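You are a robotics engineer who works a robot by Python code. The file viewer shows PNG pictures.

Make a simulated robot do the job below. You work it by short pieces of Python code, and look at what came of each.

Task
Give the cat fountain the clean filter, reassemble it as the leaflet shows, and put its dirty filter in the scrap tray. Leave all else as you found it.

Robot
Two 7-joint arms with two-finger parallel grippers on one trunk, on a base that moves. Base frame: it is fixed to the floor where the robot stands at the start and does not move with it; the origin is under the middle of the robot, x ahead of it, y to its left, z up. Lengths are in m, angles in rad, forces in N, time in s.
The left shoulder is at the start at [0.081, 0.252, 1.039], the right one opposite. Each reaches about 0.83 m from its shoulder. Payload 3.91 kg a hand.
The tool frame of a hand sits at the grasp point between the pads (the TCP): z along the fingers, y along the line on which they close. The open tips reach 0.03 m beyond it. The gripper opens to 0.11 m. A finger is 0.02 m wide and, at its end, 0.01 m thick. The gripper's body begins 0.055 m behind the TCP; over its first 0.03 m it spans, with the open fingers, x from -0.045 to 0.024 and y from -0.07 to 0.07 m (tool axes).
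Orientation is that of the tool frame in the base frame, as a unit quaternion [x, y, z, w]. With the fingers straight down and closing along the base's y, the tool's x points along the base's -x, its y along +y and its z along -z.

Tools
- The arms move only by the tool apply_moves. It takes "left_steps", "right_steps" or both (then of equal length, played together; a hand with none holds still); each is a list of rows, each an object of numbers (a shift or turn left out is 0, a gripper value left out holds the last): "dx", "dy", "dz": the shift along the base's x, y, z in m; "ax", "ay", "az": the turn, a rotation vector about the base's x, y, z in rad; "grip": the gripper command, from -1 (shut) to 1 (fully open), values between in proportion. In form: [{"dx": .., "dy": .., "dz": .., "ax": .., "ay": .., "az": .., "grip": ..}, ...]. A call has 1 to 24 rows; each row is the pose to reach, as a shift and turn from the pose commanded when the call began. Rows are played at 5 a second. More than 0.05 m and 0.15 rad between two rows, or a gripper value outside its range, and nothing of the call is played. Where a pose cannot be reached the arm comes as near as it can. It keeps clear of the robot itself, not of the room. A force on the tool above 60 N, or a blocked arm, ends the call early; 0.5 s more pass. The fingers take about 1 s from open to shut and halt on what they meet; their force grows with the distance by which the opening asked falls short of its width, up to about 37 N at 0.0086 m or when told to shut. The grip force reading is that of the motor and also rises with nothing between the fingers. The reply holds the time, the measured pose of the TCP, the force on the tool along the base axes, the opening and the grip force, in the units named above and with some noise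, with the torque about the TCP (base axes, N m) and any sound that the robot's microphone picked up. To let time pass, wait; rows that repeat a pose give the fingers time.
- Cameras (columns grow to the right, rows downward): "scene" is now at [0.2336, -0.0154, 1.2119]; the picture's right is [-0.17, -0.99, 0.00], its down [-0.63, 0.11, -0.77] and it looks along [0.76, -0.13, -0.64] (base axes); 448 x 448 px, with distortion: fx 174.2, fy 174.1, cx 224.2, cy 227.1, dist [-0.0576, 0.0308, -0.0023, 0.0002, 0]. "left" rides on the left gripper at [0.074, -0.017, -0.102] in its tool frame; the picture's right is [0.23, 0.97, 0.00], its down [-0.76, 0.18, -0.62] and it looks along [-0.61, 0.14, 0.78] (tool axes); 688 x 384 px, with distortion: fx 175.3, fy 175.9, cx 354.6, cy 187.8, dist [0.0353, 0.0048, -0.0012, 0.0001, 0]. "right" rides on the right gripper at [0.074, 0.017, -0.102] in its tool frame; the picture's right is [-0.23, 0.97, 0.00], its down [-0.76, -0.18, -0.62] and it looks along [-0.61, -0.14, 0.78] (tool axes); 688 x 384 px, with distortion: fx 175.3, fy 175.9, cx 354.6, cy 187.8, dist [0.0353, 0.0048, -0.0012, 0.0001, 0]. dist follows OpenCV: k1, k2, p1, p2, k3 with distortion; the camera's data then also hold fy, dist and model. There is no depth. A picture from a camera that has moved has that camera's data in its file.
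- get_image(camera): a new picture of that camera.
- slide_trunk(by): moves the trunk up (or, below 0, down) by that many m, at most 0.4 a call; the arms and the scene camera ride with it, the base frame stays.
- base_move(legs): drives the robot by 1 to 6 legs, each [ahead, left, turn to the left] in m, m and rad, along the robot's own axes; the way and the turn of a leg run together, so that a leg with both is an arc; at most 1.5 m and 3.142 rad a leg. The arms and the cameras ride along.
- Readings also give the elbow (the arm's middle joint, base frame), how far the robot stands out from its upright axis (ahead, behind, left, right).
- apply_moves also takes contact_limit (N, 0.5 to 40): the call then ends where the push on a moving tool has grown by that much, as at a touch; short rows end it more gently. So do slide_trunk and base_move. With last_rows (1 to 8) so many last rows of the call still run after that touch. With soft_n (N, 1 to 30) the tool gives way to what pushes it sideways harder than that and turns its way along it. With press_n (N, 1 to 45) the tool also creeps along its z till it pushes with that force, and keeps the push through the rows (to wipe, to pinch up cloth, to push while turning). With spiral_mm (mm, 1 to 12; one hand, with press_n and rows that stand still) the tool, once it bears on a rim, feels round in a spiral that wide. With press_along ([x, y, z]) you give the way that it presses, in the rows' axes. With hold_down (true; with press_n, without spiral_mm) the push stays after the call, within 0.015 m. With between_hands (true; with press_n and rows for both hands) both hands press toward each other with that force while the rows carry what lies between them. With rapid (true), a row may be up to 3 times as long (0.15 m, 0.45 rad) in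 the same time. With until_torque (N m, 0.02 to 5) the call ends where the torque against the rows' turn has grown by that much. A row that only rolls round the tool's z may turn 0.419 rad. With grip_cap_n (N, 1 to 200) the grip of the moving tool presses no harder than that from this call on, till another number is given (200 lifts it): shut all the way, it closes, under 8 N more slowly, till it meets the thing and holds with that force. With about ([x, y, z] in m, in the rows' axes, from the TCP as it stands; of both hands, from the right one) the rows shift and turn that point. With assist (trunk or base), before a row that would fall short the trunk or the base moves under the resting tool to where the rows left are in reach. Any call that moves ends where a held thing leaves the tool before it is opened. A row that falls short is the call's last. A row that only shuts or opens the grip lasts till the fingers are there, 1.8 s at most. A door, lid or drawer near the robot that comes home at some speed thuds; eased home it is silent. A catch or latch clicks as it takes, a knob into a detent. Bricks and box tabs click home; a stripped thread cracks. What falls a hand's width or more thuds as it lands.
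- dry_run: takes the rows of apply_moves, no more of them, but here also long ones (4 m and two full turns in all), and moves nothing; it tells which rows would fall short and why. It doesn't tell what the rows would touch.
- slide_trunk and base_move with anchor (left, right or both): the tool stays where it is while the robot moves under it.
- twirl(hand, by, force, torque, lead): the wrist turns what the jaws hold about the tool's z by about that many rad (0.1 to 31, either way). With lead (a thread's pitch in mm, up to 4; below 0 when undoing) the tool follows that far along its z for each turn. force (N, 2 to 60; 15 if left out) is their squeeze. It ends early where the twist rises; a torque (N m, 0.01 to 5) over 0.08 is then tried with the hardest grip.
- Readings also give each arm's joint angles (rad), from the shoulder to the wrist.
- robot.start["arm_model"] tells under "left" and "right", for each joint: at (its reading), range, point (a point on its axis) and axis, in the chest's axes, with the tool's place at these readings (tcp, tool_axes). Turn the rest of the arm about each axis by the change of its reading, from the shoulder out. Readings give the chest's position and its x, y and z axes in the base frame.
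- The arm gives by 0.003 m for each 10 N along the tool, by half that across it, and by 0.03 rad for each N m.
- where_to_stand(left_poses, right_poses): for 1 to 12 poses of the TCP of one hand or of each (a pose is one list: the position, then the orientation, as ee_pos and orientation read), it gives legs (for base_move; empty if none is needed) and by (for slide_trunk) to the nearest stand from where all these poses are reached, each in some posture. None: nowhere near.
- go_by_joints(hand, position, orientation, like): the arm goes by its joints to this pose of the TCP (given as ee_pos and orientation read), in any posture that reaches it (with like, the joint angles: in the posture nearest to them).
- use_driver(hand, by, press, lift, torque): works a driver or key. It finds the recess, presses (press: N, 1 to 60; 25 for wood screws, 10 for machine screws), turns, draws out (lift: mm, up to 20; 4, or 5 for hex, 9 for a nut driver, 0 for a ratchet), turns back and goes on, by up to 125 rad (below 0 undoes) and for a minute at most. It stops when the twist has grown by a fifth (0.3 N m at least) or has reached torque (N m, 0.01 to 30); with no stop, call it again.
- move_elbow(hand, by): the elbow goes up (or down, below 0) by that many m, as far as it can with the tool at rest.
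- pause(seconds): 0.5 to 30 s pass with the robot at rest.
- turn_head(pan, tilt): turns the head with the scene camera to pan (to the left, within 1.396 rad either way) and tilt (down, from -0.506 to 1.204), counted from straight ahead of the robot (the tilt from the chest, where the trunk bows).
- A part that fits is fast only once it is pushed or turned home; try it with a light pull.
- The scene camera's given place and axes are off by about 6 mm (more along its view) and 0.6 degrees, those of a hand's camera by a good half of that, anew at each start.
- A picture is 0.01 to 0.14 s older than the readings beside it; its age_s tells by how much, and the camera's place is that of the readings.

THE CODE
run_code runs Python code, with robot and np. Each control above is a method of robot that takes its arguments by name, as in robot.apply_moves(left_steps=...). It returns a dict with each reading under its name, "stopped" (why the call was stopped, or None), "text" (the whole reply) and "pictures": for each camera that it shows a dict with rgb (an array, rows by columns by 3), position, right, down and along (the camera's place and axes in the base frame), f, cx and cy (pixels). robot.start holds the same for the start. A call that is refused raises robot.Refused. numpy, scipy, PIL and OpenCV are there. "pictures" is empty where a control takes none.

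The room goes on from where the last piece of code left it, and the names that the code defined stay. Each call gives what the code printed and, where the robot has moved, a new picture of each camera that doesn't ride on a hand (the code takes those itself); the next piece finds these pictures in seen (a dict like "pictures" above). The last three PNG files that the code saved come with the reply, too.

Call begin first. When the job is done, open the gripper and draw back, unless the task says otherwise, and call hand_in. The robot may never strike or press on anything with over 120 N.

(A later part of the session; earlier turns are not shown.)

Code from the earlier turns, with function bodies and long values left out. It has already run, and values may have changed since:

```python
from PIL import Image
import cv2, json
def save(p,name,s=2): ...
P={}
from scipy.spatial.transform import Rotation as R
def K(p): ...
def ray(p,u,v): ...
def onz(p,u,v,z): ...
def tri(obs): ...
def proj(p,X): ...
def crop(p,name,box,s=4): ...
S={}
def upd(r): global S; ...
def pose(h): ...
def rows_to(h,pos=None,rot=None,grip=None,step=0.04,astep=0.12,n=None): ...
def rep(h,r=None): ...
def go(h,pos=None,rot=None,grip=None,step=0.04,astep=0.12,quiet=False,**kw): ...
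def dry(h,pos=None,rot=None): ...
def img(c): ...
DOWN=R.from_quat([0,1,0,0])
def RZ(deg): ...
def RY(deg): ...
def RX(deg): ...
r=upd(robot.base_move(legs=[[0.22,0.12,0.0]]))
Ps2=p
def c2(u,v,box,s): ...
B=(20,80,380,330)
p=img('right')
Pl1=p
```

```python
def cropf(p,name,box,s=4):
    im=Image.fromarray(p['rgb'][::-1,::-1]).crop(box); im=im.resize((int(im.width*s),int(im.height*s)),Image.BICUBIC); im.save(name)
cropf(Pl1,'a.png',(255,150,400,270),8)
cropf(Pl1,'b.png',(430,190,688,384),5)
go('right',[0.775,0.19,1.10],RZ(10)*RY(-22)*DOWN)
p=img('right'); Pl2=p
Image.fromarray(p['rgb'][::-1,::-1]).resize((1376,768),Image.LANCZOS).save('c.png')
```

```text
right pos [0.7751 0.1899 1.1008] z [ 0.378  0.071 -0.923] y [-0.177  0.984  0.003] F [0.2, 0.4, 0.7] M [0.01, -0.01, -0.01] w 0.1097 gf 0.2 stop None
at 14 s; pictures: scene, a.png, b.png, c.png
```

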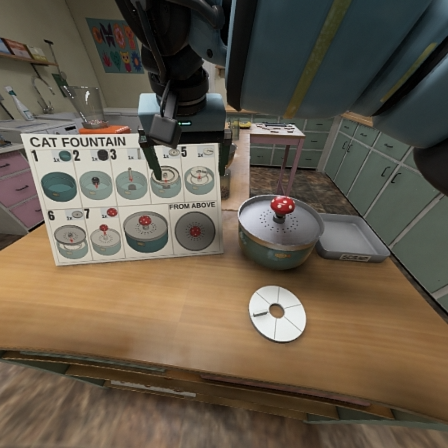

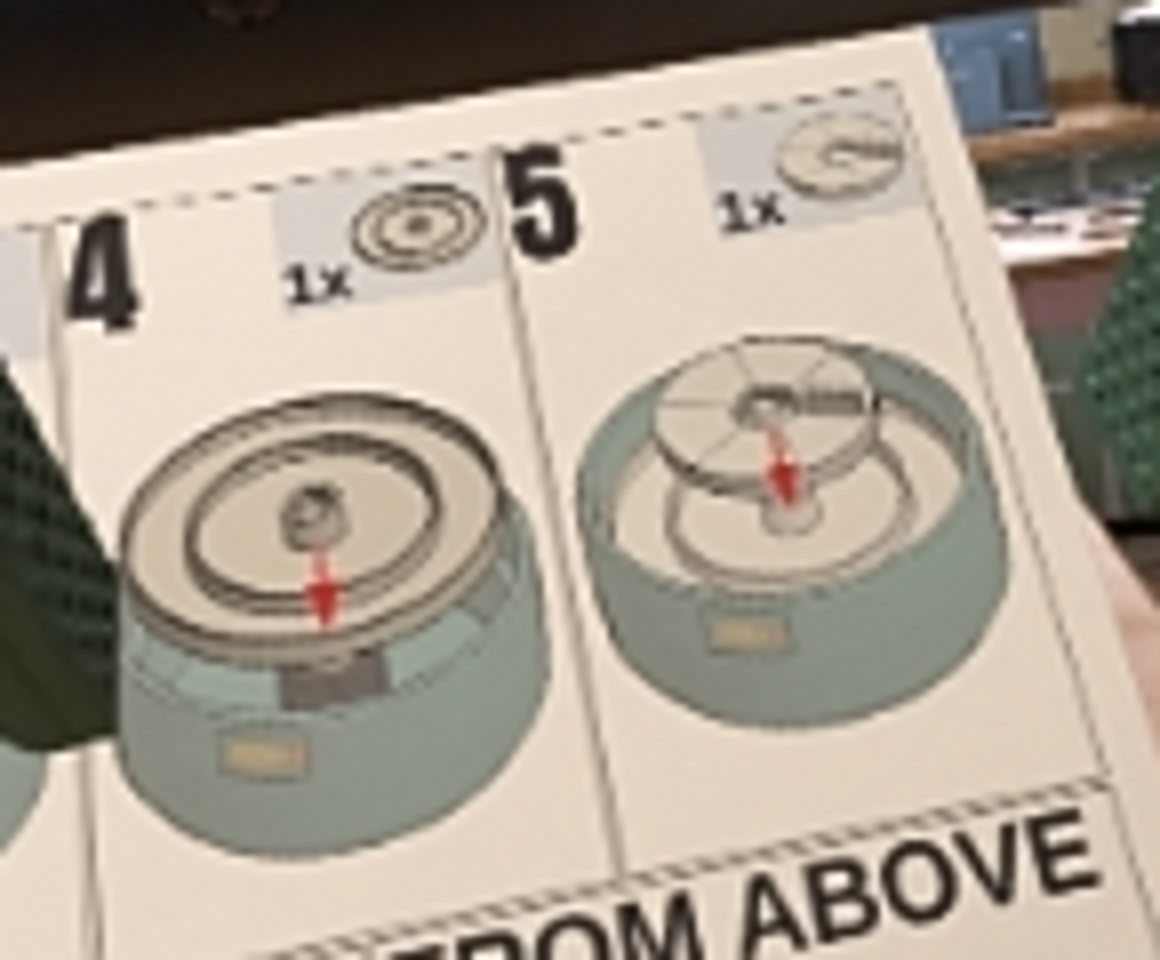

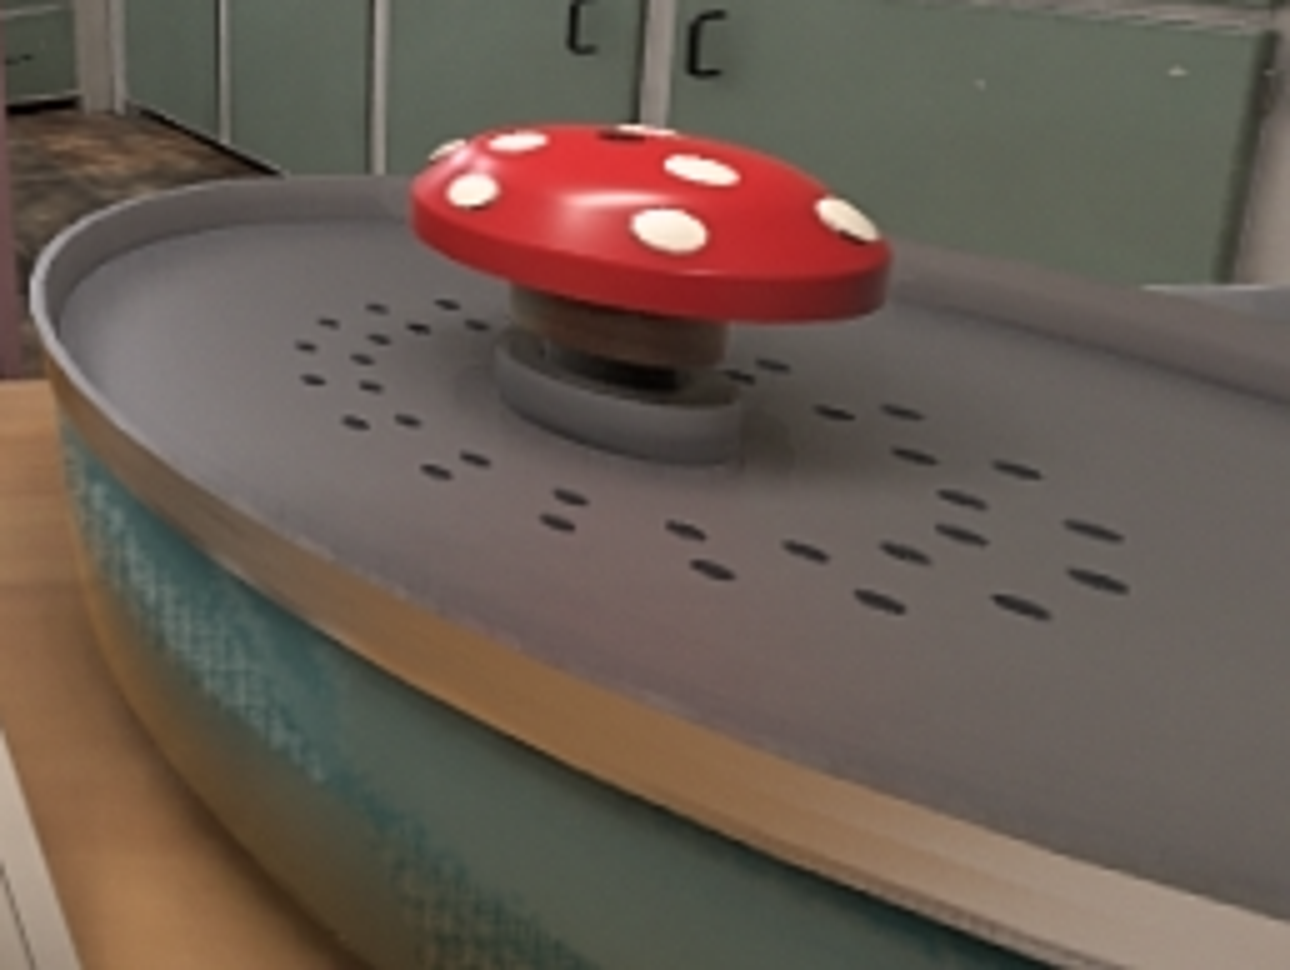

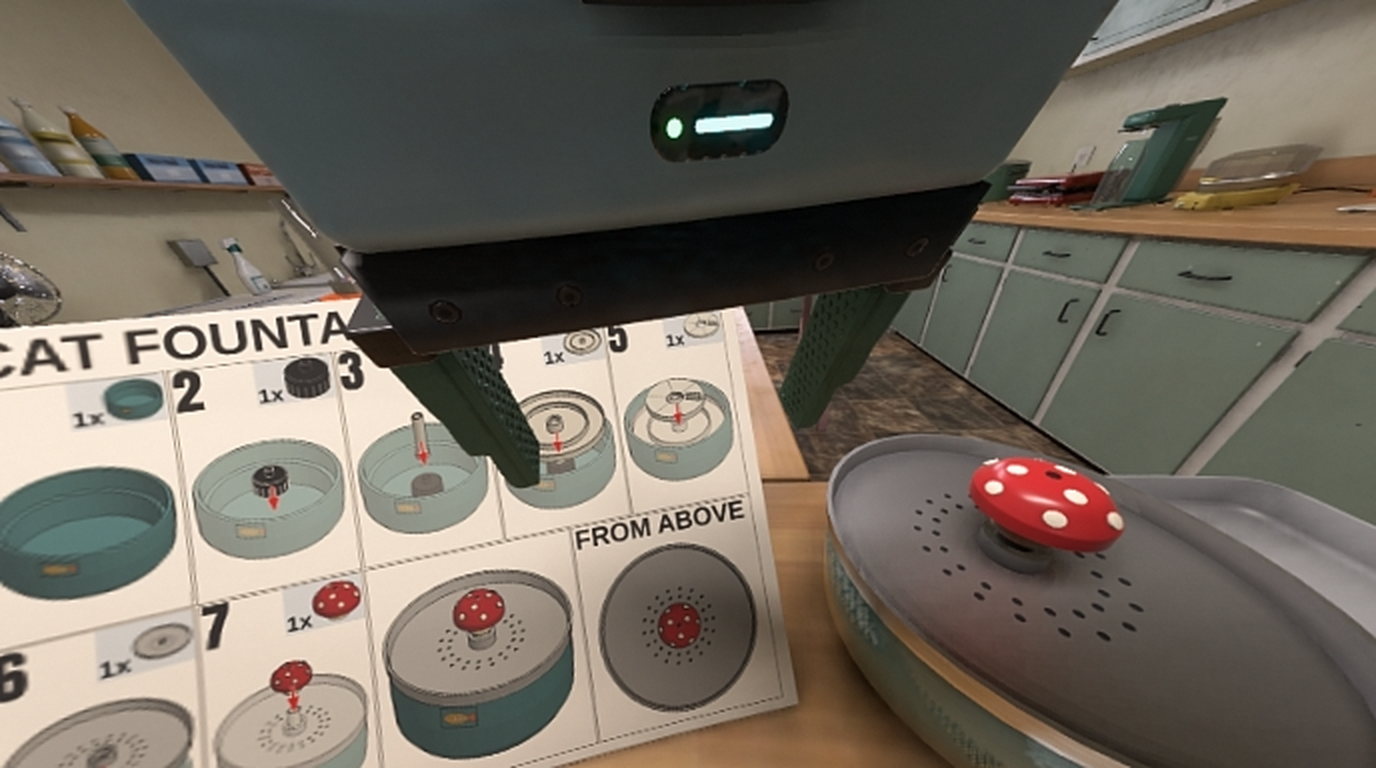

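```python
V=[]
def snap(h,name=None,flip=True):
    r=robot.get_image(camera=h); p=r['pictures'][h]
    if h+'_ee_pos' in r: upd(r)
    p['tcp']=np.array(S[h+'_ee_pos']); p['q']=np.array(S[h+'_orientation'])
    if name: Image.fromarray(p['rgb']).resize((1376,768),Image.LANCZOS).save(name)
    return p
go('right',[0.74,0.05,1.11],RZ(0)*RY(-10)*DOWN)
go('right',[0.785,-0.012,1.08],DOWN)
robot.pause(seconds=0.5)
V.append(snap('right','a.png'))
print(robot.get_image(camera='right').keys())
for yaw in (-90,-45,45,90):
    print(yaw); dry('right',[0.785,-0.012,1.08],RZ(yaw)*DOWN)
print(S['text'])
```

```text
right pos [0.7376 0.0466 1.1137] z [ 0.175 -0.002 -0.985] y [-0.004  1.    -0.002] F [-0.2, 0.1, 0.2] M [0.02, 0.01, 0.02] w 0.1097 gf 0.1 stop None
right pos [ 0.7865 -0.01    1.0773] z [-0.002 -0.002 -1.   ] y [ 0.002  1.    -0.002] F [0.2, -0.6, -0.3] M [0.0, -0.01, -0.01] w 0.1097 gf 0.1 stop None
dict_keys(['stopped', 'text', 'taken', 'pictures'])
-90
every row is in reach
-45
every row is in reach
45
every row is in reach
90
right hand would fall short: row 4, 5, 6 (row 4: joint 6, 7 at its end (1 is at the shoulder); short by 0.001 m and 0.209 rad; another posture of the arm reaches the last pose; with assist the robot looks for a place from which the rows are in reach)
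time_s: 16.1
left_ee_pos: [0.5603, 0.434, 1.1182]
left_orientation: [-0.003, 1.0, 0.0, -0.001]
left_force: [1.1, 0.0, -1.0]
left_moment: [-0.01, -0.03, 0.02]
left_grip_width: 0.1098
left_finger_force: 0.0
left_joint angles: [2.936, 1.133, -1.548, 2.061, 2.255, -2.019, 1.096]
left_elbow: [0.4151, 0.662, 1.1572]
right_ee_pos: [0.7865, -0.01, 1.0773]
right_orientation: [0.001, 1.0, -0.001, -0.001]
right_force: [0.2, -0.6, -0.3]
right_moment: [0.0, -0.01, -0.01]
right_grip_width: 0.1097
right_finger_force: 0.1
right_joint angles: [2.567, 0.386, -1.524, 1.264, -1.258, 1.874, -2.201]
right_elbow: [0.5919, -0.2269, 1.1697]
right joints allow a turn about the tool's z of: [5.411, -0.698]
trunk travel left (down, up): [-0.3, 0.215]
robot x, y, heading: [0.2172, 0.1197, 0.002]
stands out: [0.621, 0.315, 0.608, 0.419]
chest position: [0.2816, 0.121, 1.0505]
chest axes: [[0.8328, 0.0035, -0.5536], [-0.0042, 1.0, 0.0001], [0.5536, 0.0023, 0.8328]]
head pan, tilt: [-0.002, 0.7]
at 17 s; pictures: scene, a.png
```

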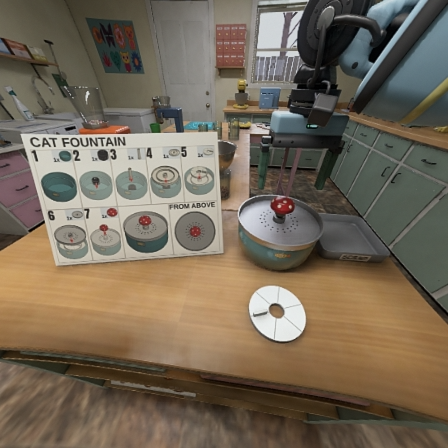

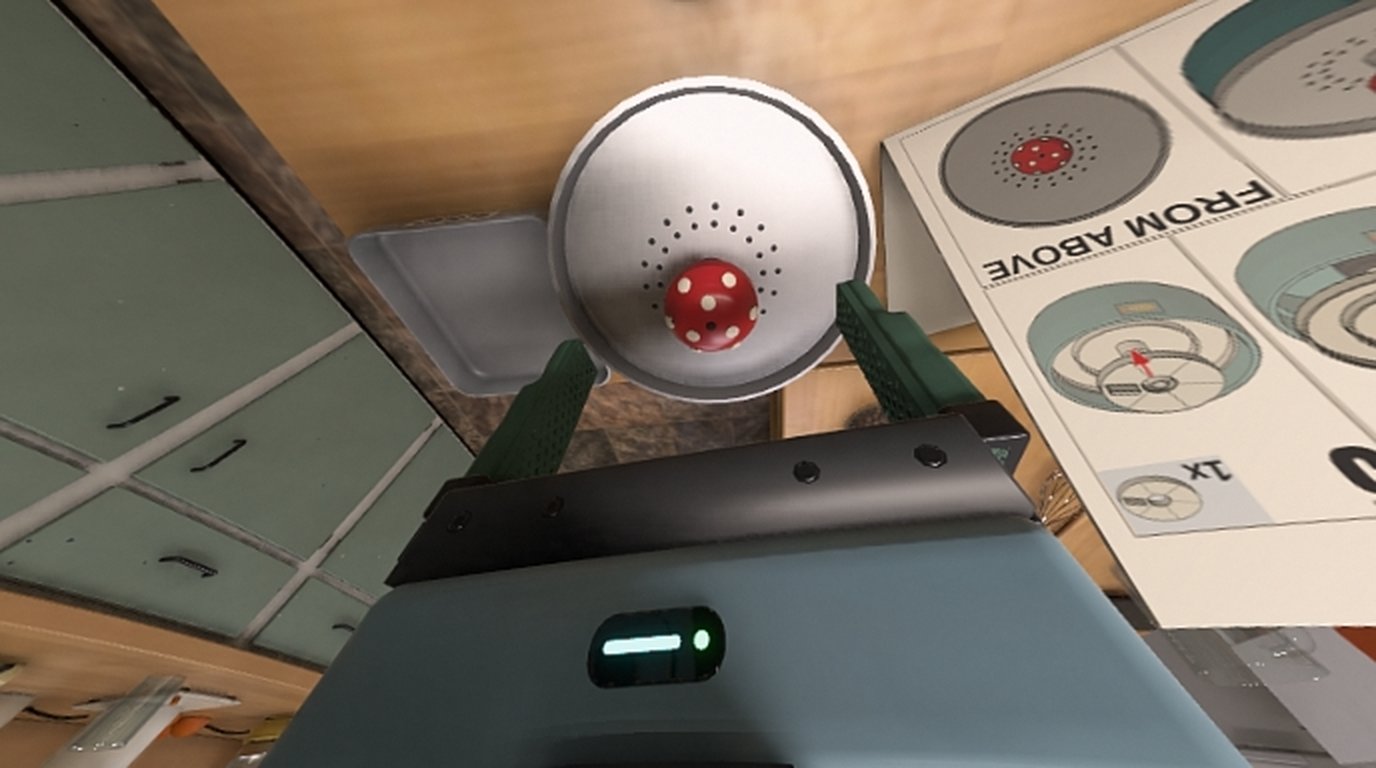

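```python
def snap(h,name=None,wait=0.5):
    if wait: upd(robot.pause(seconds=wait))
    p=robot.get_image(camera=h)['pictures'][h]
    if h!='scene':
        p['tcp']=np.array(S[h+'_ee_pos']); p['q']=np.array(S[h+'_orientation'])
    if name: save(p,name,2)
    return p
V=[snap('right')]
for pos,rot in [([0.785,-0.012,1.07],RZ(38)*DOWN),([0.785,-0.012,1.07],RZ(-45)*DOWN),([0.785,-0.012,1.07],RZ(-90)*DOWN),([0.785,-0.012,1.07],RZ(-135)*DOWN),([0.77,-0.03,1.08],RZ(-60)*RY(-12)*DOWN),([0.77,-0.012,1.07],RZ(0)*RY(-25)*DOWN),([0.74,-0.06,1.04],RZ(0)*RY(-35)*DOWN)]:
    r=go('right',pos,rot)
    if 'reach' in r['text']: print([l for l in r['text'].split('\n') if 'reach' in l])
    V.append(snap('right'))
def sheet(ps,name,box=None,s=1,cols=2):
    ims=[Image.fromarray(p['rgb']) if box is None else Image.fromarray(p['rgb']).crop(box) for p in ps]
    ims=[i.resize((int(i.width*s),int(i.height*s)),Image.BICUBIC) for i in ims]
    w,h=ims[0].size; rows=(len(ims)+cols-1)//cols
    o=Image.new('RGB',(w*cols,h*rows))
    for k,i in enumerate(ims): o.paste(i,((k%cols)*w,(k//cols)*h))
    o.save(name)
sheet(V,'a.png',(200,0,560,240),1.5,3)
```

```text
right pos [ 0.7853 -0.0121  1.0708] z [-0.002 -0.001 -1.   ] y [-0.617  0.787  0.001] F [0.6, 0.0, -0.1] M [-0.05, 0.04, 0.0] w 0.1097 gf 0.0 stop None
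right pos [ 0.7837 -0.0115  1.0701] z [ 0.  0. -1.] y [0.707 0.707 0.   ] F [-0.2, -0.4, -0.3] M [-0.01, -0.03, 0.01] w 0.1097 gf 0.0 stop None
right pos [ 0.787  -0.0112  1.0683] z [ 0.001 -0.001 -1.   ] y [1.    0.    0.001] F [-0.1, -0.5, 0.4] M [0.02, 0.01, -0.02] w 0.1097 gf 0.0 stop None
right pos [ 0.7833 -0.0133  1.0708] z [-0.002 -0.001 -1.   ] y [ 0.705 -0.709 -0.001] F [-0.2, -0.1, -0.2] M [0.01, -0.02, 0.03] w 0.1097 gf 0.0 stop None
right pos [ 0.7714 -0.0286  1.0795] z [ 0.106 -0.178 -0.978] y [0.865 0.501 0.003] F [-0.8, 0.0, -0.3] M [0.02, -0.01, -0.01] w 0.1097 gf 0.0 stop None
right pos [ 0.7689 -0.0131  1.0714] z [ 0.42   0.003 -0.908] y [-0.006  1.     0.001] F [-0.2, 0.1, 0.8] M [0.01, -0.01, -0.01] w 0.1097 gf 0.1 stop None
right pos [ 0.7398 -0.0571  1.0409] z [ 0.574 -0.001 -0.819] y [-0.001  1.    -0.003] F [-0.9, 0.0, 0.5] M [-0.01, 0.01, 0.02] w 0.1097 gf 0.0 stop None
at 34 s; pictures: scene, a.png
```

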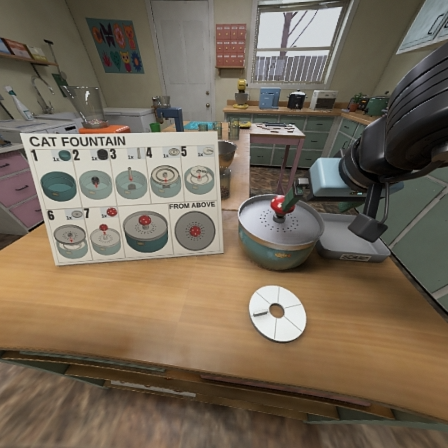

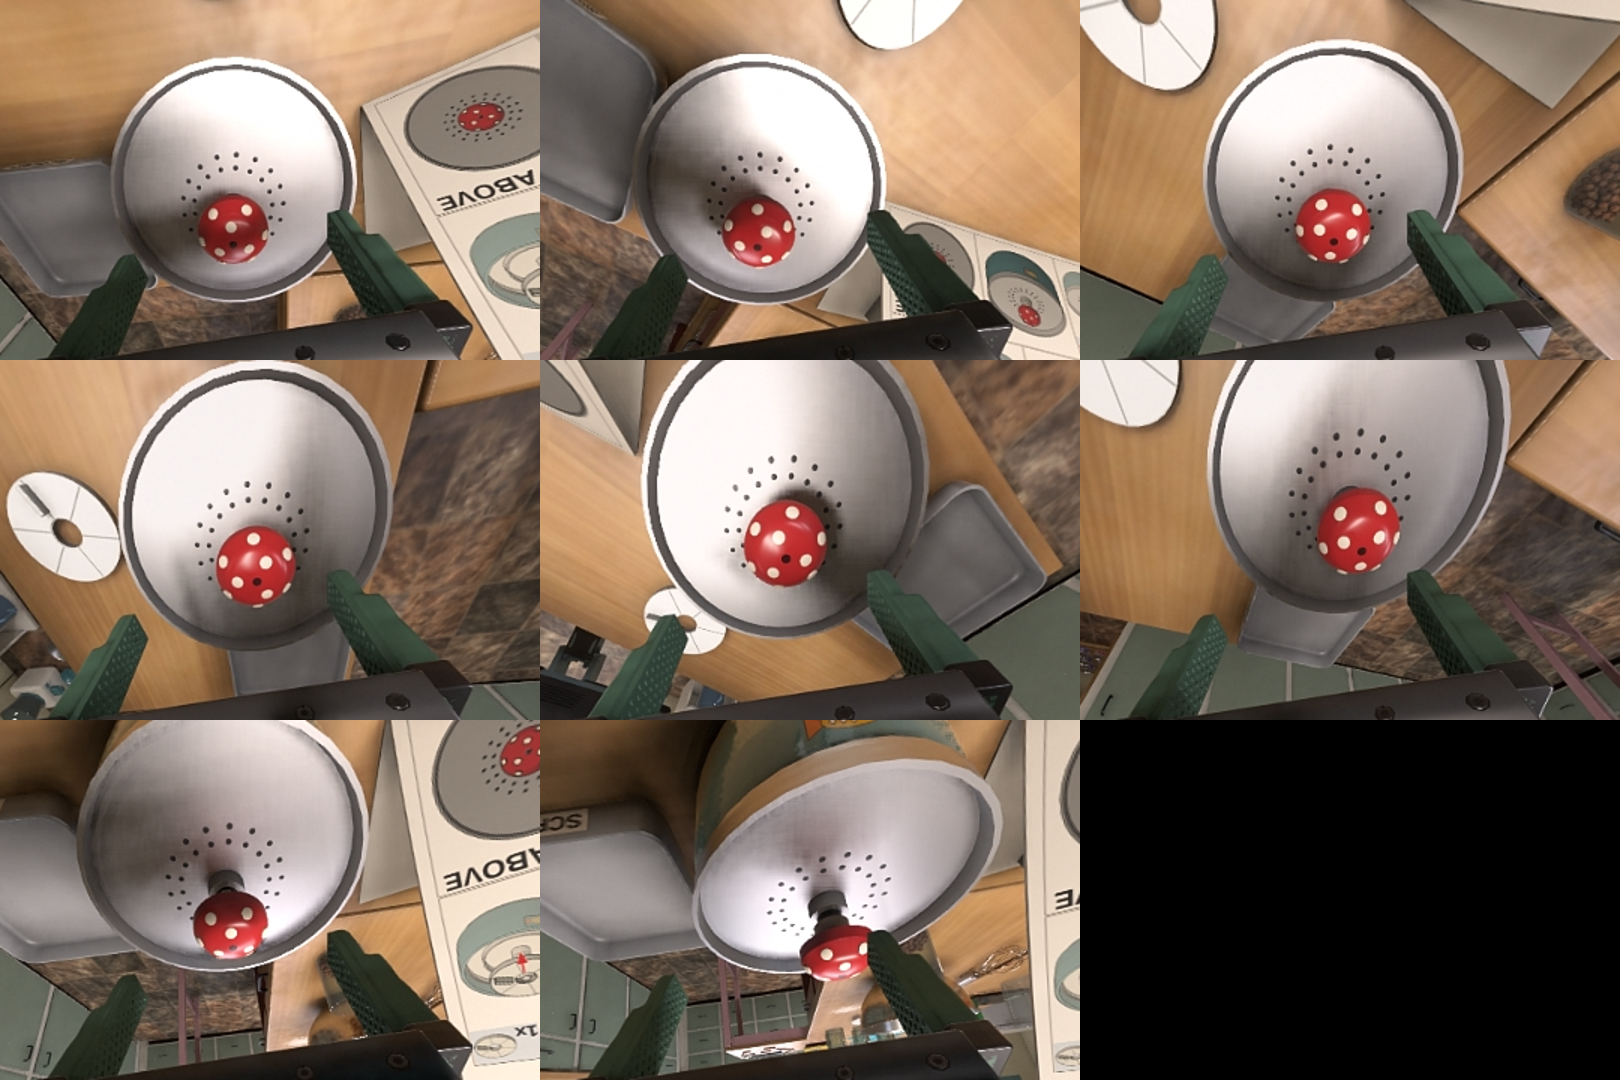

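```python
from scipy import ndimage as ni
from scipy.optimize import least_squares
def holes(p,c0=(0.787,-0.012,0.955)):
    g=p['rgb'].astype(float).mean(2)
    bh=cv2.morphologyEx(g,cv2.MORPH_CLOSE,np.ones((7,7)))
    d=(bh-g)/(bh+10)
    lab,n=ni.label(d>0.22)
    out=[]
    for i,sl in enumerate(ni.find_objects(lab),1):
        m=lab[sl]==i
        if not(2<=m.sum()<=40) or max(m.shape)>9: continue
        w=d[sl]*m; yy,xx=np.mgrid[sl]
        u,v=(w*xx).sum()/w.sum(),(w*yy).sum()/w.sum()
        o,dd=ray(p,u,v)
        if dd[2]>-0.05: continue
        X=onz(p,u,v,c0[2]); rr=np.hypot(*(X[:2]-c0[:2]))
        r_,g_,b_=p['rgb'][max(0,int(v)-4):int(v)+5,max(0,int(u)-4):int(u)+5].reshape(-1,3).mean(0)
        if 0.02<rr<0.055 and r_<g_*1.2 and g_<r_*1.05: out.append((u,v))
    return np.array(out)
AV=V+[Pl1,Pl2]
H=[holes(p) for p in AV]
print([len(h) for h in H])
mt=[(234,244),(758-540,247),(1334-1080,241),(257,581-360),(786-540,558-360),(1362-1080,551-360),(233,952-720)]
mt=[(200+(u+.5)/1.5-.5,(v+.5)/1.5-.5) for u,v in mt]
print(tri([(p,*m) for p,m in zip(V,mt)]))
import matplotlib; 
```

```text
[20, 17, 18, 19, 15, 18, 21, 31, 22, 14]
(array([ 0.8026, -0.0123,  1.0204]), [0.001, 0.0006, 0.0005, 0.0018, 0.0014, 0.0003, 0.0021])
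Traceback (most recent call last):
  File "code14", line 27, in <module>
    import matplotlib;
    ^^^^^^^^^^^^^^^^^
ModuleNotFoundError: No module named 'matplotlib'
at 34 s; pictures: none, as the robot has not moved
```

```python
H=[holes(p,(0.802,-0.012,0.97)) for p in AV]
print([len(h) for h in H])
def corr(p,d):
    A=np.stack([p['right'],p['down'],p['along']],1)
    U,_,Vt=np.linalg.svd(A); A=U@Vt
    A2=A@R.from_rotvec(d[3:6]).as_matrix()
    q=dict(p); q['position']=np.array(p['position'])+A@d[:3]; q['right'],q['down'],q['along']=A2.T
    return q
# find z for best overlap
from scipy.spatial import cKDTree
for z in np.arange(0.945,0.99,0.005):
    pts=[np.array([onz(p,u,v,z)[:2] for u,v in h]) for p,h in zip(AV[:8],H[:8])]
    sc=[]
    for i in range(8):
        t=cKDTree(np.vstack([pts[j] for j in range(8) if j!=i])); sc.append(np.minimum(t.query(pts[i],k=3)[0].mean(1),0.004).mean())
    print(round(z,3),np.mean(sc).round(5))
z=0.965
o=np.full((900,900,3),255,np.uint8)
cols=[(255,0,0),(0,160,0),(0,0,255),(200,200,0),(200,0,200),(0,200,200),(0,0,0),(255,128,0),(128,128,128),(128,0,0)]
for p,h,c in zip(AV,H,cols):
    for u,v in h:
        X=onz(p,u,v,z); cv2.circle(o,(int(450-(X[1]+0.012)*7000),int(450-(X[0]-0.802)*7000)),4,c,-1)
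Image.fromarray(o).save('a.png')
```

```text
[23, 21, 22, 22, 20, 22, 25, 27, 12, 22]
0.945 0.00346
0.95 0.00266
0.955 0.0025
0.96 0.00226
0.965 0.00266
0.97 0.00318
0.975 0.00347
0.98 0.0034
0.985 0.00348
0.99 0.00357
at 34 s; pictures: a.png
```

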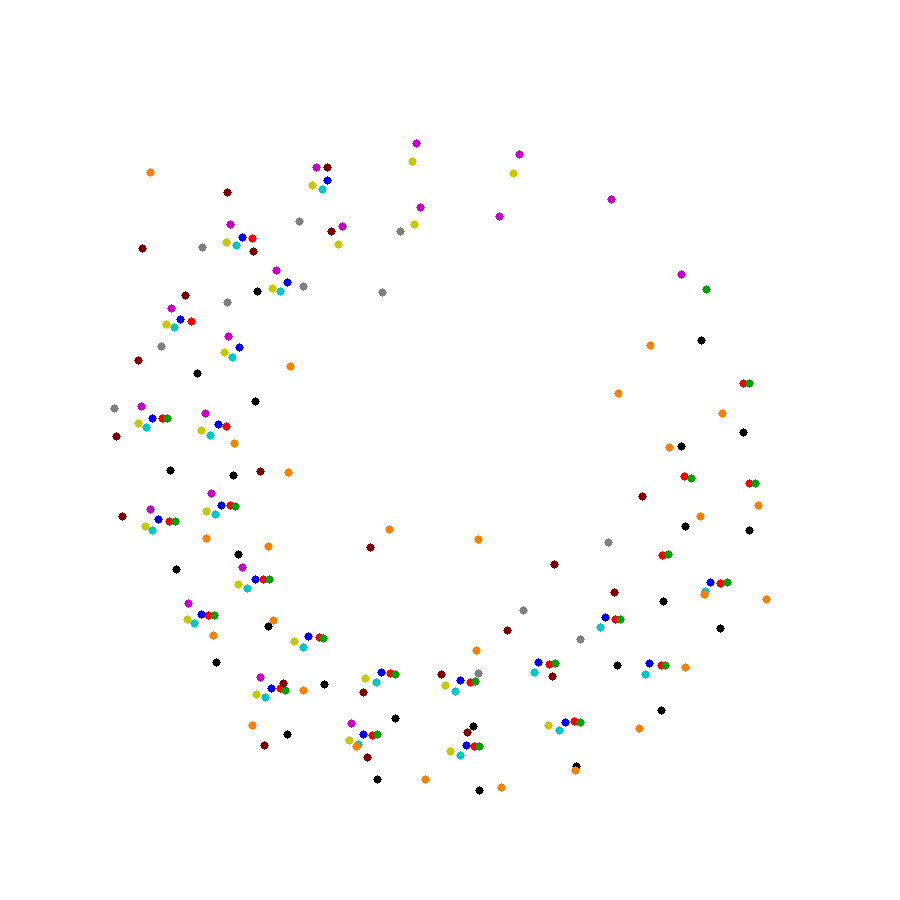

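```python
def ringpts(x):
    a=x[5]+np.arange(18)*2*np.pi/18
    return np.vstack([np.c_[x[0]+x[3]*np.cos(a),x[1]+x[3]*np.sin(a),np.full(18,x[2])],np.c_[x[0]+x[4]*np.cos(a),x[1]+x[4]*np.sin(a),np.full(18,x[2]+x[6])]])
def resid(x,idx):
    out=[]
    M=ringpts(x)
    for i in idx:
        q=corr(AV[i],x[7:13]); uv=proj(q,M)
        d,j=cKDTree(uv).query(H[i]); out.append((uv[j]-H[i]).ravel())
        if i<7: out.append(2*(proj(q,[x[0],x[1],x[13]])[0]-mt[i]))
    out.append(x[7:10]/0.003*0.5); out.append(x[10:13]/0.006*0.5)
    return np.concatenate(out)
best=None
for ph in np.radians([0,5,10,15]):
    x0=np.array([0.802,-0.012,0.959,0.034,0.043,ph,0,0,0,0,0,0,0,1.02])
    s=least_squares(resid,x0,args=(range(6),),loss='soft_l1',x_scale=0.01)
    s=least_squares(resid,s.x,args=(range(10),),loss='soft_l1',x_scale=0.01)
    print(s.cost,s.x)
    if best is None or s.cost<best.cost: best=s
x=best.x
for i in range(10):
    rr=resid(x,[i])[:-6].reshape(-1,2); print(i,rr.mean(0),np.sqrt((rr**2).mean()).round(2))
```

```text
297.83342140471603 [ 0.8043 -0.0122  0.9478  0.0347  0.0445  0.0548  0.0007 -0.0013 -0.0042
  0.0023  0.0039  0.0078  0.0142  1.0111]
297.833421404716 [ 0.8043 -0.0122  0.9478  0.0347  0.0445  0.0548  0.0007 -0.0013 -0.0042
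  0.0023  0.0039  0.0078  0.0142  1.0111]
297.83342140472234 [ 0.8043 -0.0122  0.9478  0.0347  0.0445  0.0548  0.0007 -0.0013 -0.0042
  0.0023  0.0039  0.0078  0.0142  1.0111]
297.83342140472433 [ 0.8043 -0.0122  0.9478  0.0347  0.0445  0.4038  0.0007 -0.0013 -0.0042
  0.0023  0.0039  0.0078  0.0142  1.0111]
0 [-0.2588  0.0042] 0.24
1 [-0.5424  0.5333] 0.58
2 [-0.4951 -0.3893] 0.48
3 [1.2174 0.5669] 1.07
4 [0.2703 0.0526] 0.39
5 [-0.9787 -1.0539] 1.05
6 [ 0.2076 -0.1085] 0.72
7 [0.0646 0.3013] 3.67
8 [-0.2917  1.1941] 3.71
9 [ 0.8247 -1.7065] 4.84
at 34 s; pictures: none, as the robot has not moved
```

```python
def overlay(p,pts3=None,pts2=None,box=None,s=4,circles=[]):
    box=box or (0,0,p['rgb'].shape[1],p['rgb'].shape[0])
    im=Image.fromarray(p['rgb']).crop(box); im=np.array(im.resize((int(im.width*s),int(im.height*s)),Image.BICUBIC))
    T=lambda uv:((np.array(uv)-box[:2]+.5)*s-.5)
    if pts3 is not None:
        for u,v in T(proj(p,pts3)): cv2.circle(im,(int(round(u)),int(round(v))),2,(0,255,0),-1)
    if pts2 is not None:
        for u,v in T(pts2): cv2.circle(im,(int(round(u)),int(round(v))),6,(255,0,0),1)
    for c in circles:
        a=np.linspace(0,2*np.pi,73)[:-1]
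        for u,v in T(proj(p,np.c_[c[0]+c[3]*np.cos(a),c[1]+c[3]*np.sin(a),np.full(72,c[2])])): cv2.circle(im,(int(round(u)),int(round(v))),1,(0,255,0),-1)
    return im
def cbox(p,X,w,h=None):
    h=h or w
    u,v=proj(p,X)[0]; return (int(u-w),int(v-h),int(u-w)+2*w,int(v-h)+2*h)
ims=[overlay(corr(AV[i],x[7:13]),ringpts(x),H[i],cbox(corr(AV[i],x[7:13]),x[:3]+[0,0,0.02],90,70),4) for i in (6,7,8,9)]
Image.fromarray(np.vstack([np.hstack(ims[:2]),np.hstack(ims[2:])])).save('a.png')
```

```text
at 34 s; pictures: a.png
```

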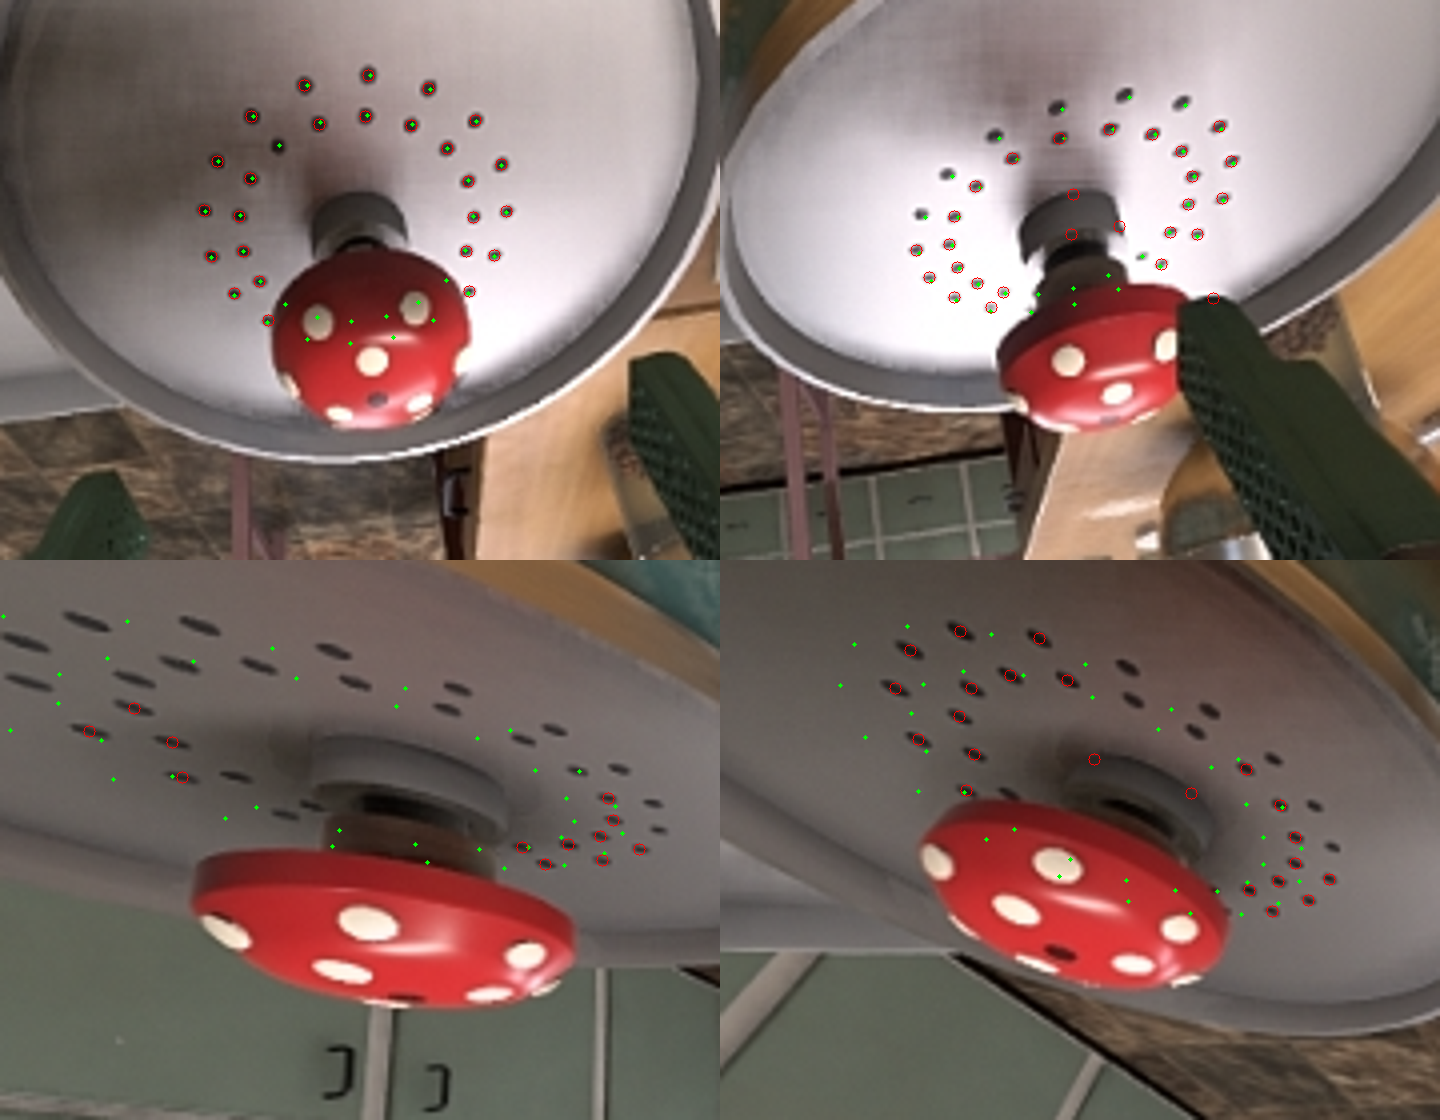

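```python
mt2=dict(enumerate(mt))
for i,(u,v) in {8:(405,998-560),9:(1059-720,952-560),6:(377,399)}.items():
    b=cbox(corr(AV[i],x[7:13]),x[:3]+[0,0,0.02],90,70); mt2[i]=c2(u,v,b,4)
def resid(x,idx,idh):
    out=[]
    M=ringpts(x)
    for i in idx:
        q=corr(AV[i],x[7:13]); uv=proj(q,M)
        if i in idh:
            d,j=cKDTree(uv).query(H[i]); out.append((uv[j]-H[i]).ravel())
        if i in mt2: out+= [(proj(q,[x[0],x[1],x[13]])[0]-mt2[i])]*(8 if i>7 else 2)
    out.append(x[7:10]/0.003*0.5); out.append(x[10:13]/0.006*0.5)
    return np.concatenate(out)
s=least_squares(resid,x,args=(range(10),range(8)),loss='soft_l1',x_scale=0.01); print(s.cost,s.x)
s=least_squares(resid,s.x,args=(range(10),range(10)),loss='cauchy',f_scale=1.5,x_scale=0.01); print(s.cost,s.x)
x2=s.x
for i in range(10):
    rr=resid(x2,[i],[i])[:-6].reshape(-1,2); print(i,np.median(rr,0),np.median(np.abs(rr)).round(2),rr[-1])
```

```text
109.38107193197135 [ 0.8048 -0.012   0.9457  0.0359  0.046   0.0584  0.0002  0.0021 -0.0062
 -0.0038 -0.0089 -0.0054  0.006   1.0089]
98.4008844986539 [ 0.8048 -0.012   0.9459  0.0359  0.046   0.0568 -0.      0.0031 -0.0038
 -0.003   0.0015 -0.0096  0.0043  1.0098]
0 [ 0.2991 -0.0608] 0.19 [-0.7901 -0.0608]
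1 [-0.0361  0.4488] 0.34 [-0.9041  0.3406]
2 [-0.2216 -0.534 ] 0.43 [-0.7618 -0.4314]
3 [1.2096 0.3558] 0.77 [0.9649 0.288 ]
4 [0.1993 0.0579] 0.13 [-0.2005 -0.0463]
5 [-1.1806 -0.4114] 0.73 [-1.6982 -0.6758]
6 [0.514  0.2036] 0.39 [0.5917 0.3906]
7 [-0.4317  0.0848] 0.32 [-0.6301  0.4065]
8 [ 0.3045 -0.3114] 0.35 [ 0.401  -0.3698]
9 [-0.3512  0.1644] 0.27 [-0.438   0.2701]
at 34 s; pictures: none, as the robot has not moved
```

```python
DR=x2[7:13].copy(); C=x2[:2].copy()
CV=[corr(p,DR) for p in AV]
def rectify(p,center,w=0.07,z0=0.93,z1=1.03,res=0.0001):
    # virtual vertical plane through the axis, facing the camera
    d=np.array(center[:2])-p['position'][:2]; d/=np.linalg.norm(d); t=np.array([d[1],-d[0]])
    ss=np.arange(-w,w,res); zz=np.arange(z1,z0,-res)
    Sg,Zg=np.meshgrid(ss,zz)
    X=np.c_[center[0]+Sg.ravel()*t[0],center[1]+Sg.ravel()*t[1],Zg.ravel()]
    uv=proj(p,X).reshape(*Sg.shape,2).astype(np.float32)
    im=cv2.remap(p['rgb'],uv[...,0],uv[...,1],cv2.INTER_CUBIC)
    for z in np.arange(np.ceil(z0*100)/100,z1,0.01):
        y=int((z1-z)/res); cv2.line(im,(0,y),(25,y),(0,255,0),1); cv2.putText(im,'%.2f'%z,(28,y+4),0,0.45,(0,255,0),1)
        for s_ in np.arange(-np.floor(w*100)/100,w,0.01): cv2.circle(im,(int((s_+w)/res),y),1,(0,255,0),-1)
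    cv2.line(im,(int(w/res),0),(int(w/res),15),(0,255,0),1)
    return im
Image.fromarray(np.hstack([rectify(CV[i],C,0.04) for i in (7,8)])).save('a.png')
for i in (7,8): print(CV[i]['position'])
p=CV[0]; rot=R.from_quat(p['q'])
tips=np.array([[sx*0.01,sy*(0.055+t),0.03] for sx in(-1,1) for sy in(-1,1) for t in (0,0.01)])
Image.fromarray(overlay(p,p['tcp']+rot.apply(tips),None,(230,20,480,230),5,circles=[(*C,0.962,0.1),(*C,0.962,0.105)])).save('b.png')
```

```text
[ 0.6175 -0.036   1.078 ]
[0.6236 0.2064 1.1035]
at 34 s; pictures: a.png, b.png
```

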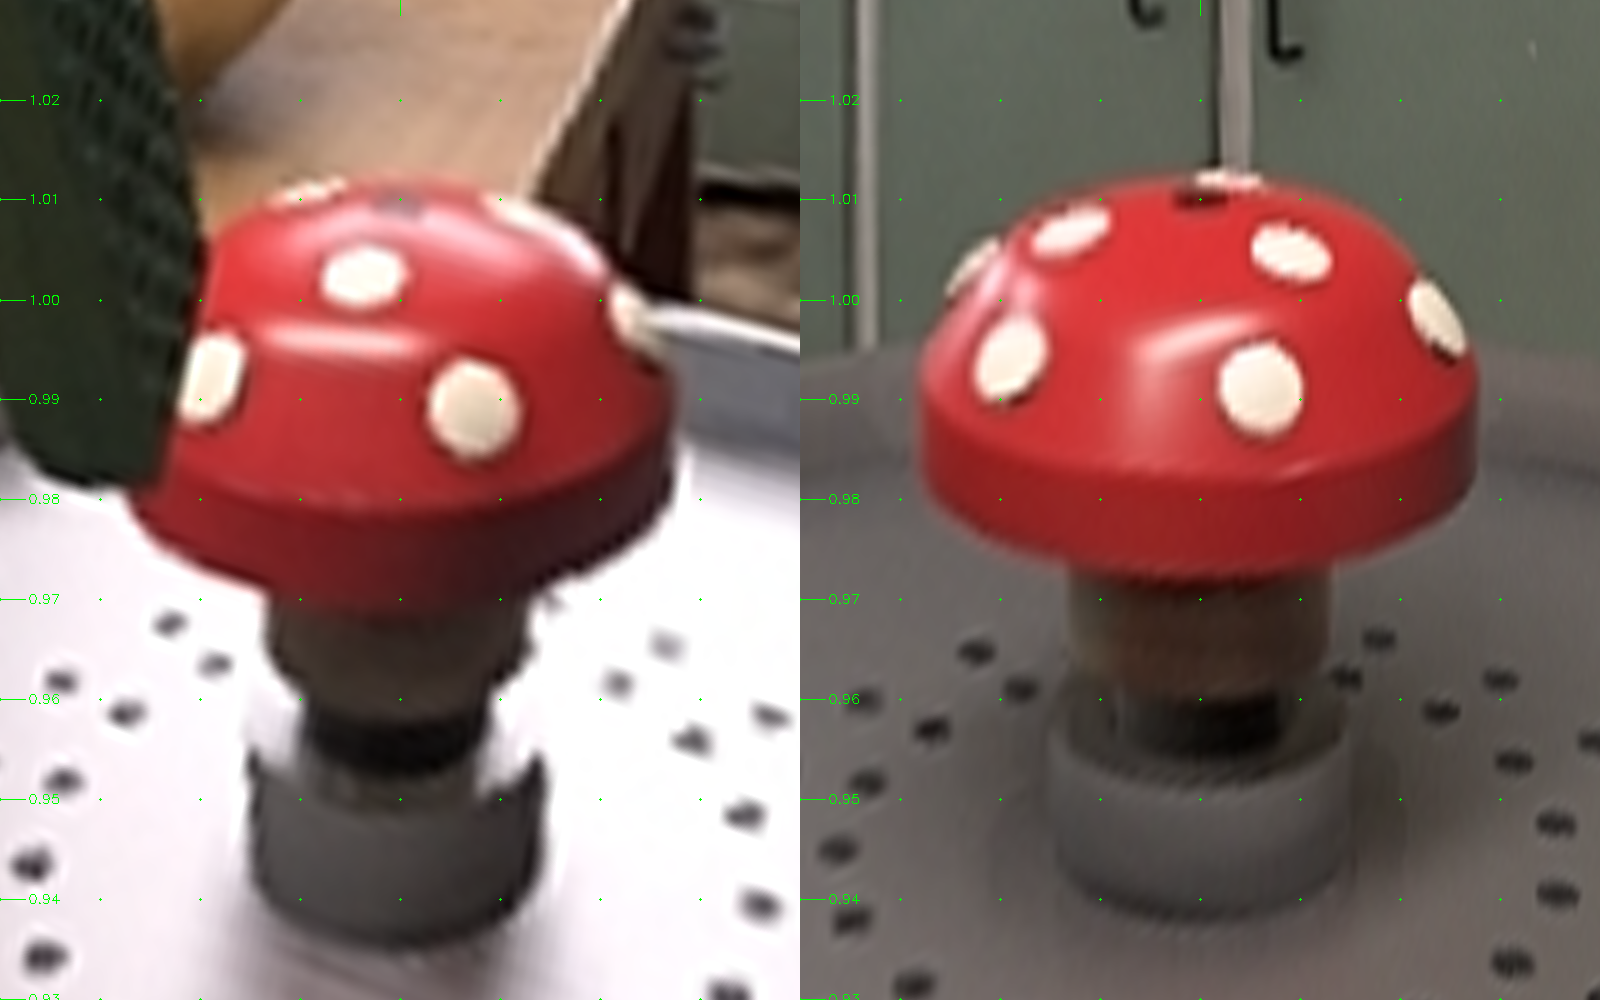

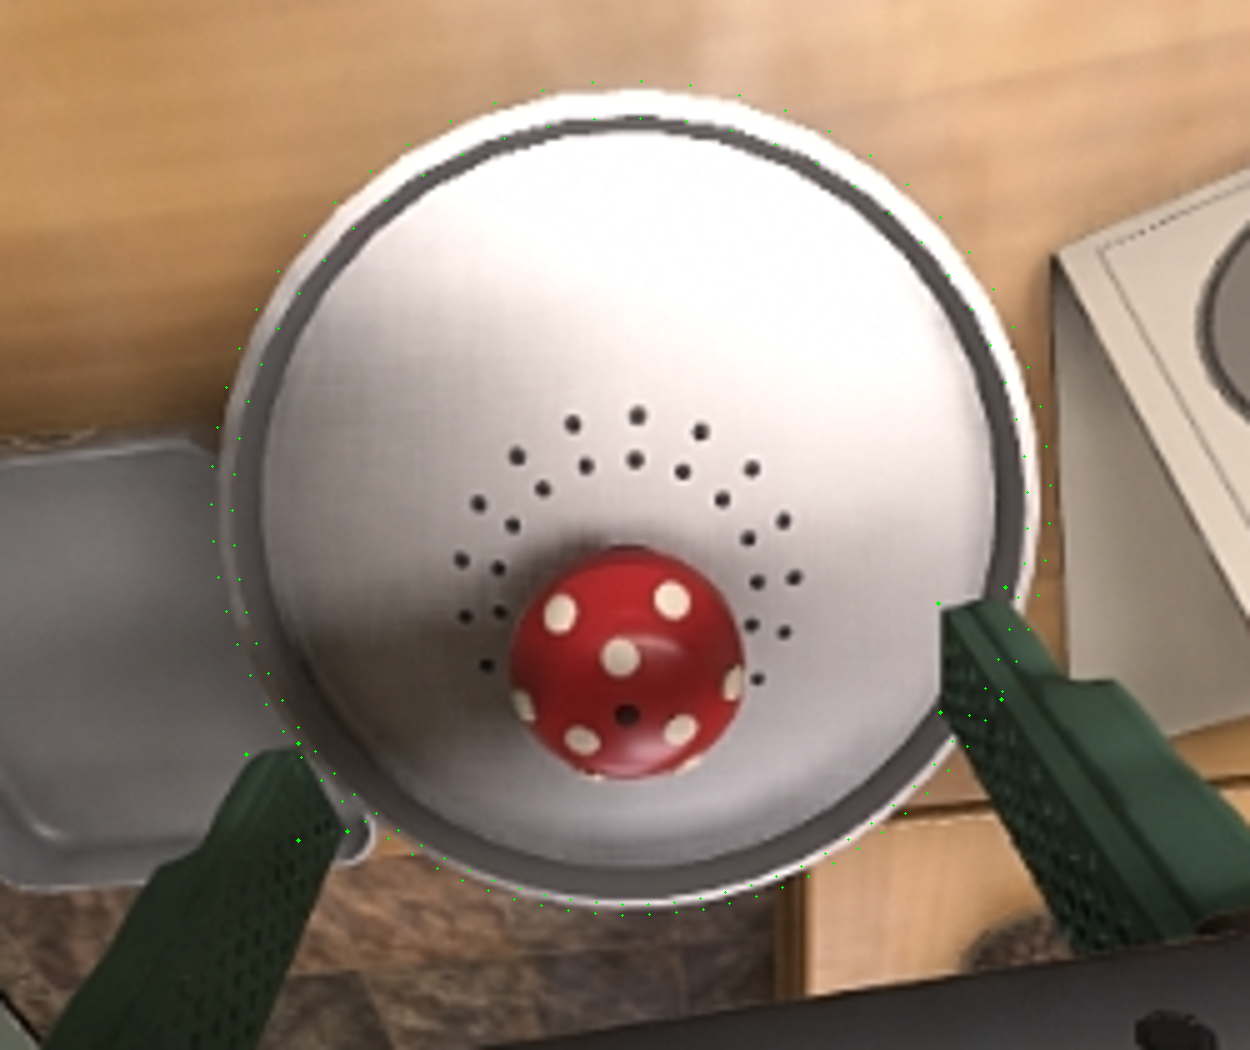

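```python
def fine(h,pos,rot,tol=0.0006,atol=0.006,n=3,**kw):
    r=go(h,pos,rot,quiet=True,**kw)
    for i in range(n):
        if r['stopped']: break
        upd(robot.pause(seconds=0.5))
        p,q=pose(h)
        if np.linalg.norm(p-pos)<tol and (rot*q.inv()).magnitude()<atol: break
        r=go(h,pos,rot,quiet=True,**kw)
    for l in r['text'].split('\n'):
        if 'reach' in l or 'sound' in l or 'hear' in l: print(l)
    rep(h); return r
def rs(name=None):
    p=corr(snap('right'),DR)
    if name: save(p,name,2)
    return p
go('right',[0.77,-0.02,1.08],RY(-10)*DOWN)
fine('right',[*C,1.06],DOWN)
for t in ([0.64,0.17,0.895],[0.615,-0.175,0.885],[0.615,-0.175,1.04],[0.64,0.17,1.05]):
    dry('right',t,DOWN)
p=rs()
Image.fromarray(overlay(p,None,None,(230,20,480,230),5,circles=[(*C,0.993,0.0275)])).save('a.png')
```

```text
right pos [ 0.773  -0.0215  1.0798] z [ 0.173  0.004 -0.985] y [0.004 1.    0.004] F [-0.2, -0.5, -0.1] M [0.03, -0.01, -0.02] w 0.1097 gf 0.1 stop None
right pos [ 0.8041 -0.0106  1.0572] z [ 0.002 -0.004 -1.   ] y [-0.006  1.    -0.004] F [-0.2, -0.2, 0.3] M [-0.01, 0.0, 0.03] w 0.1097 gf 0.1 stop None
every row is in reach
every row is in reach
every row is in reach
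every row is in reach
at 40 s; pictures: scene, a.png
```

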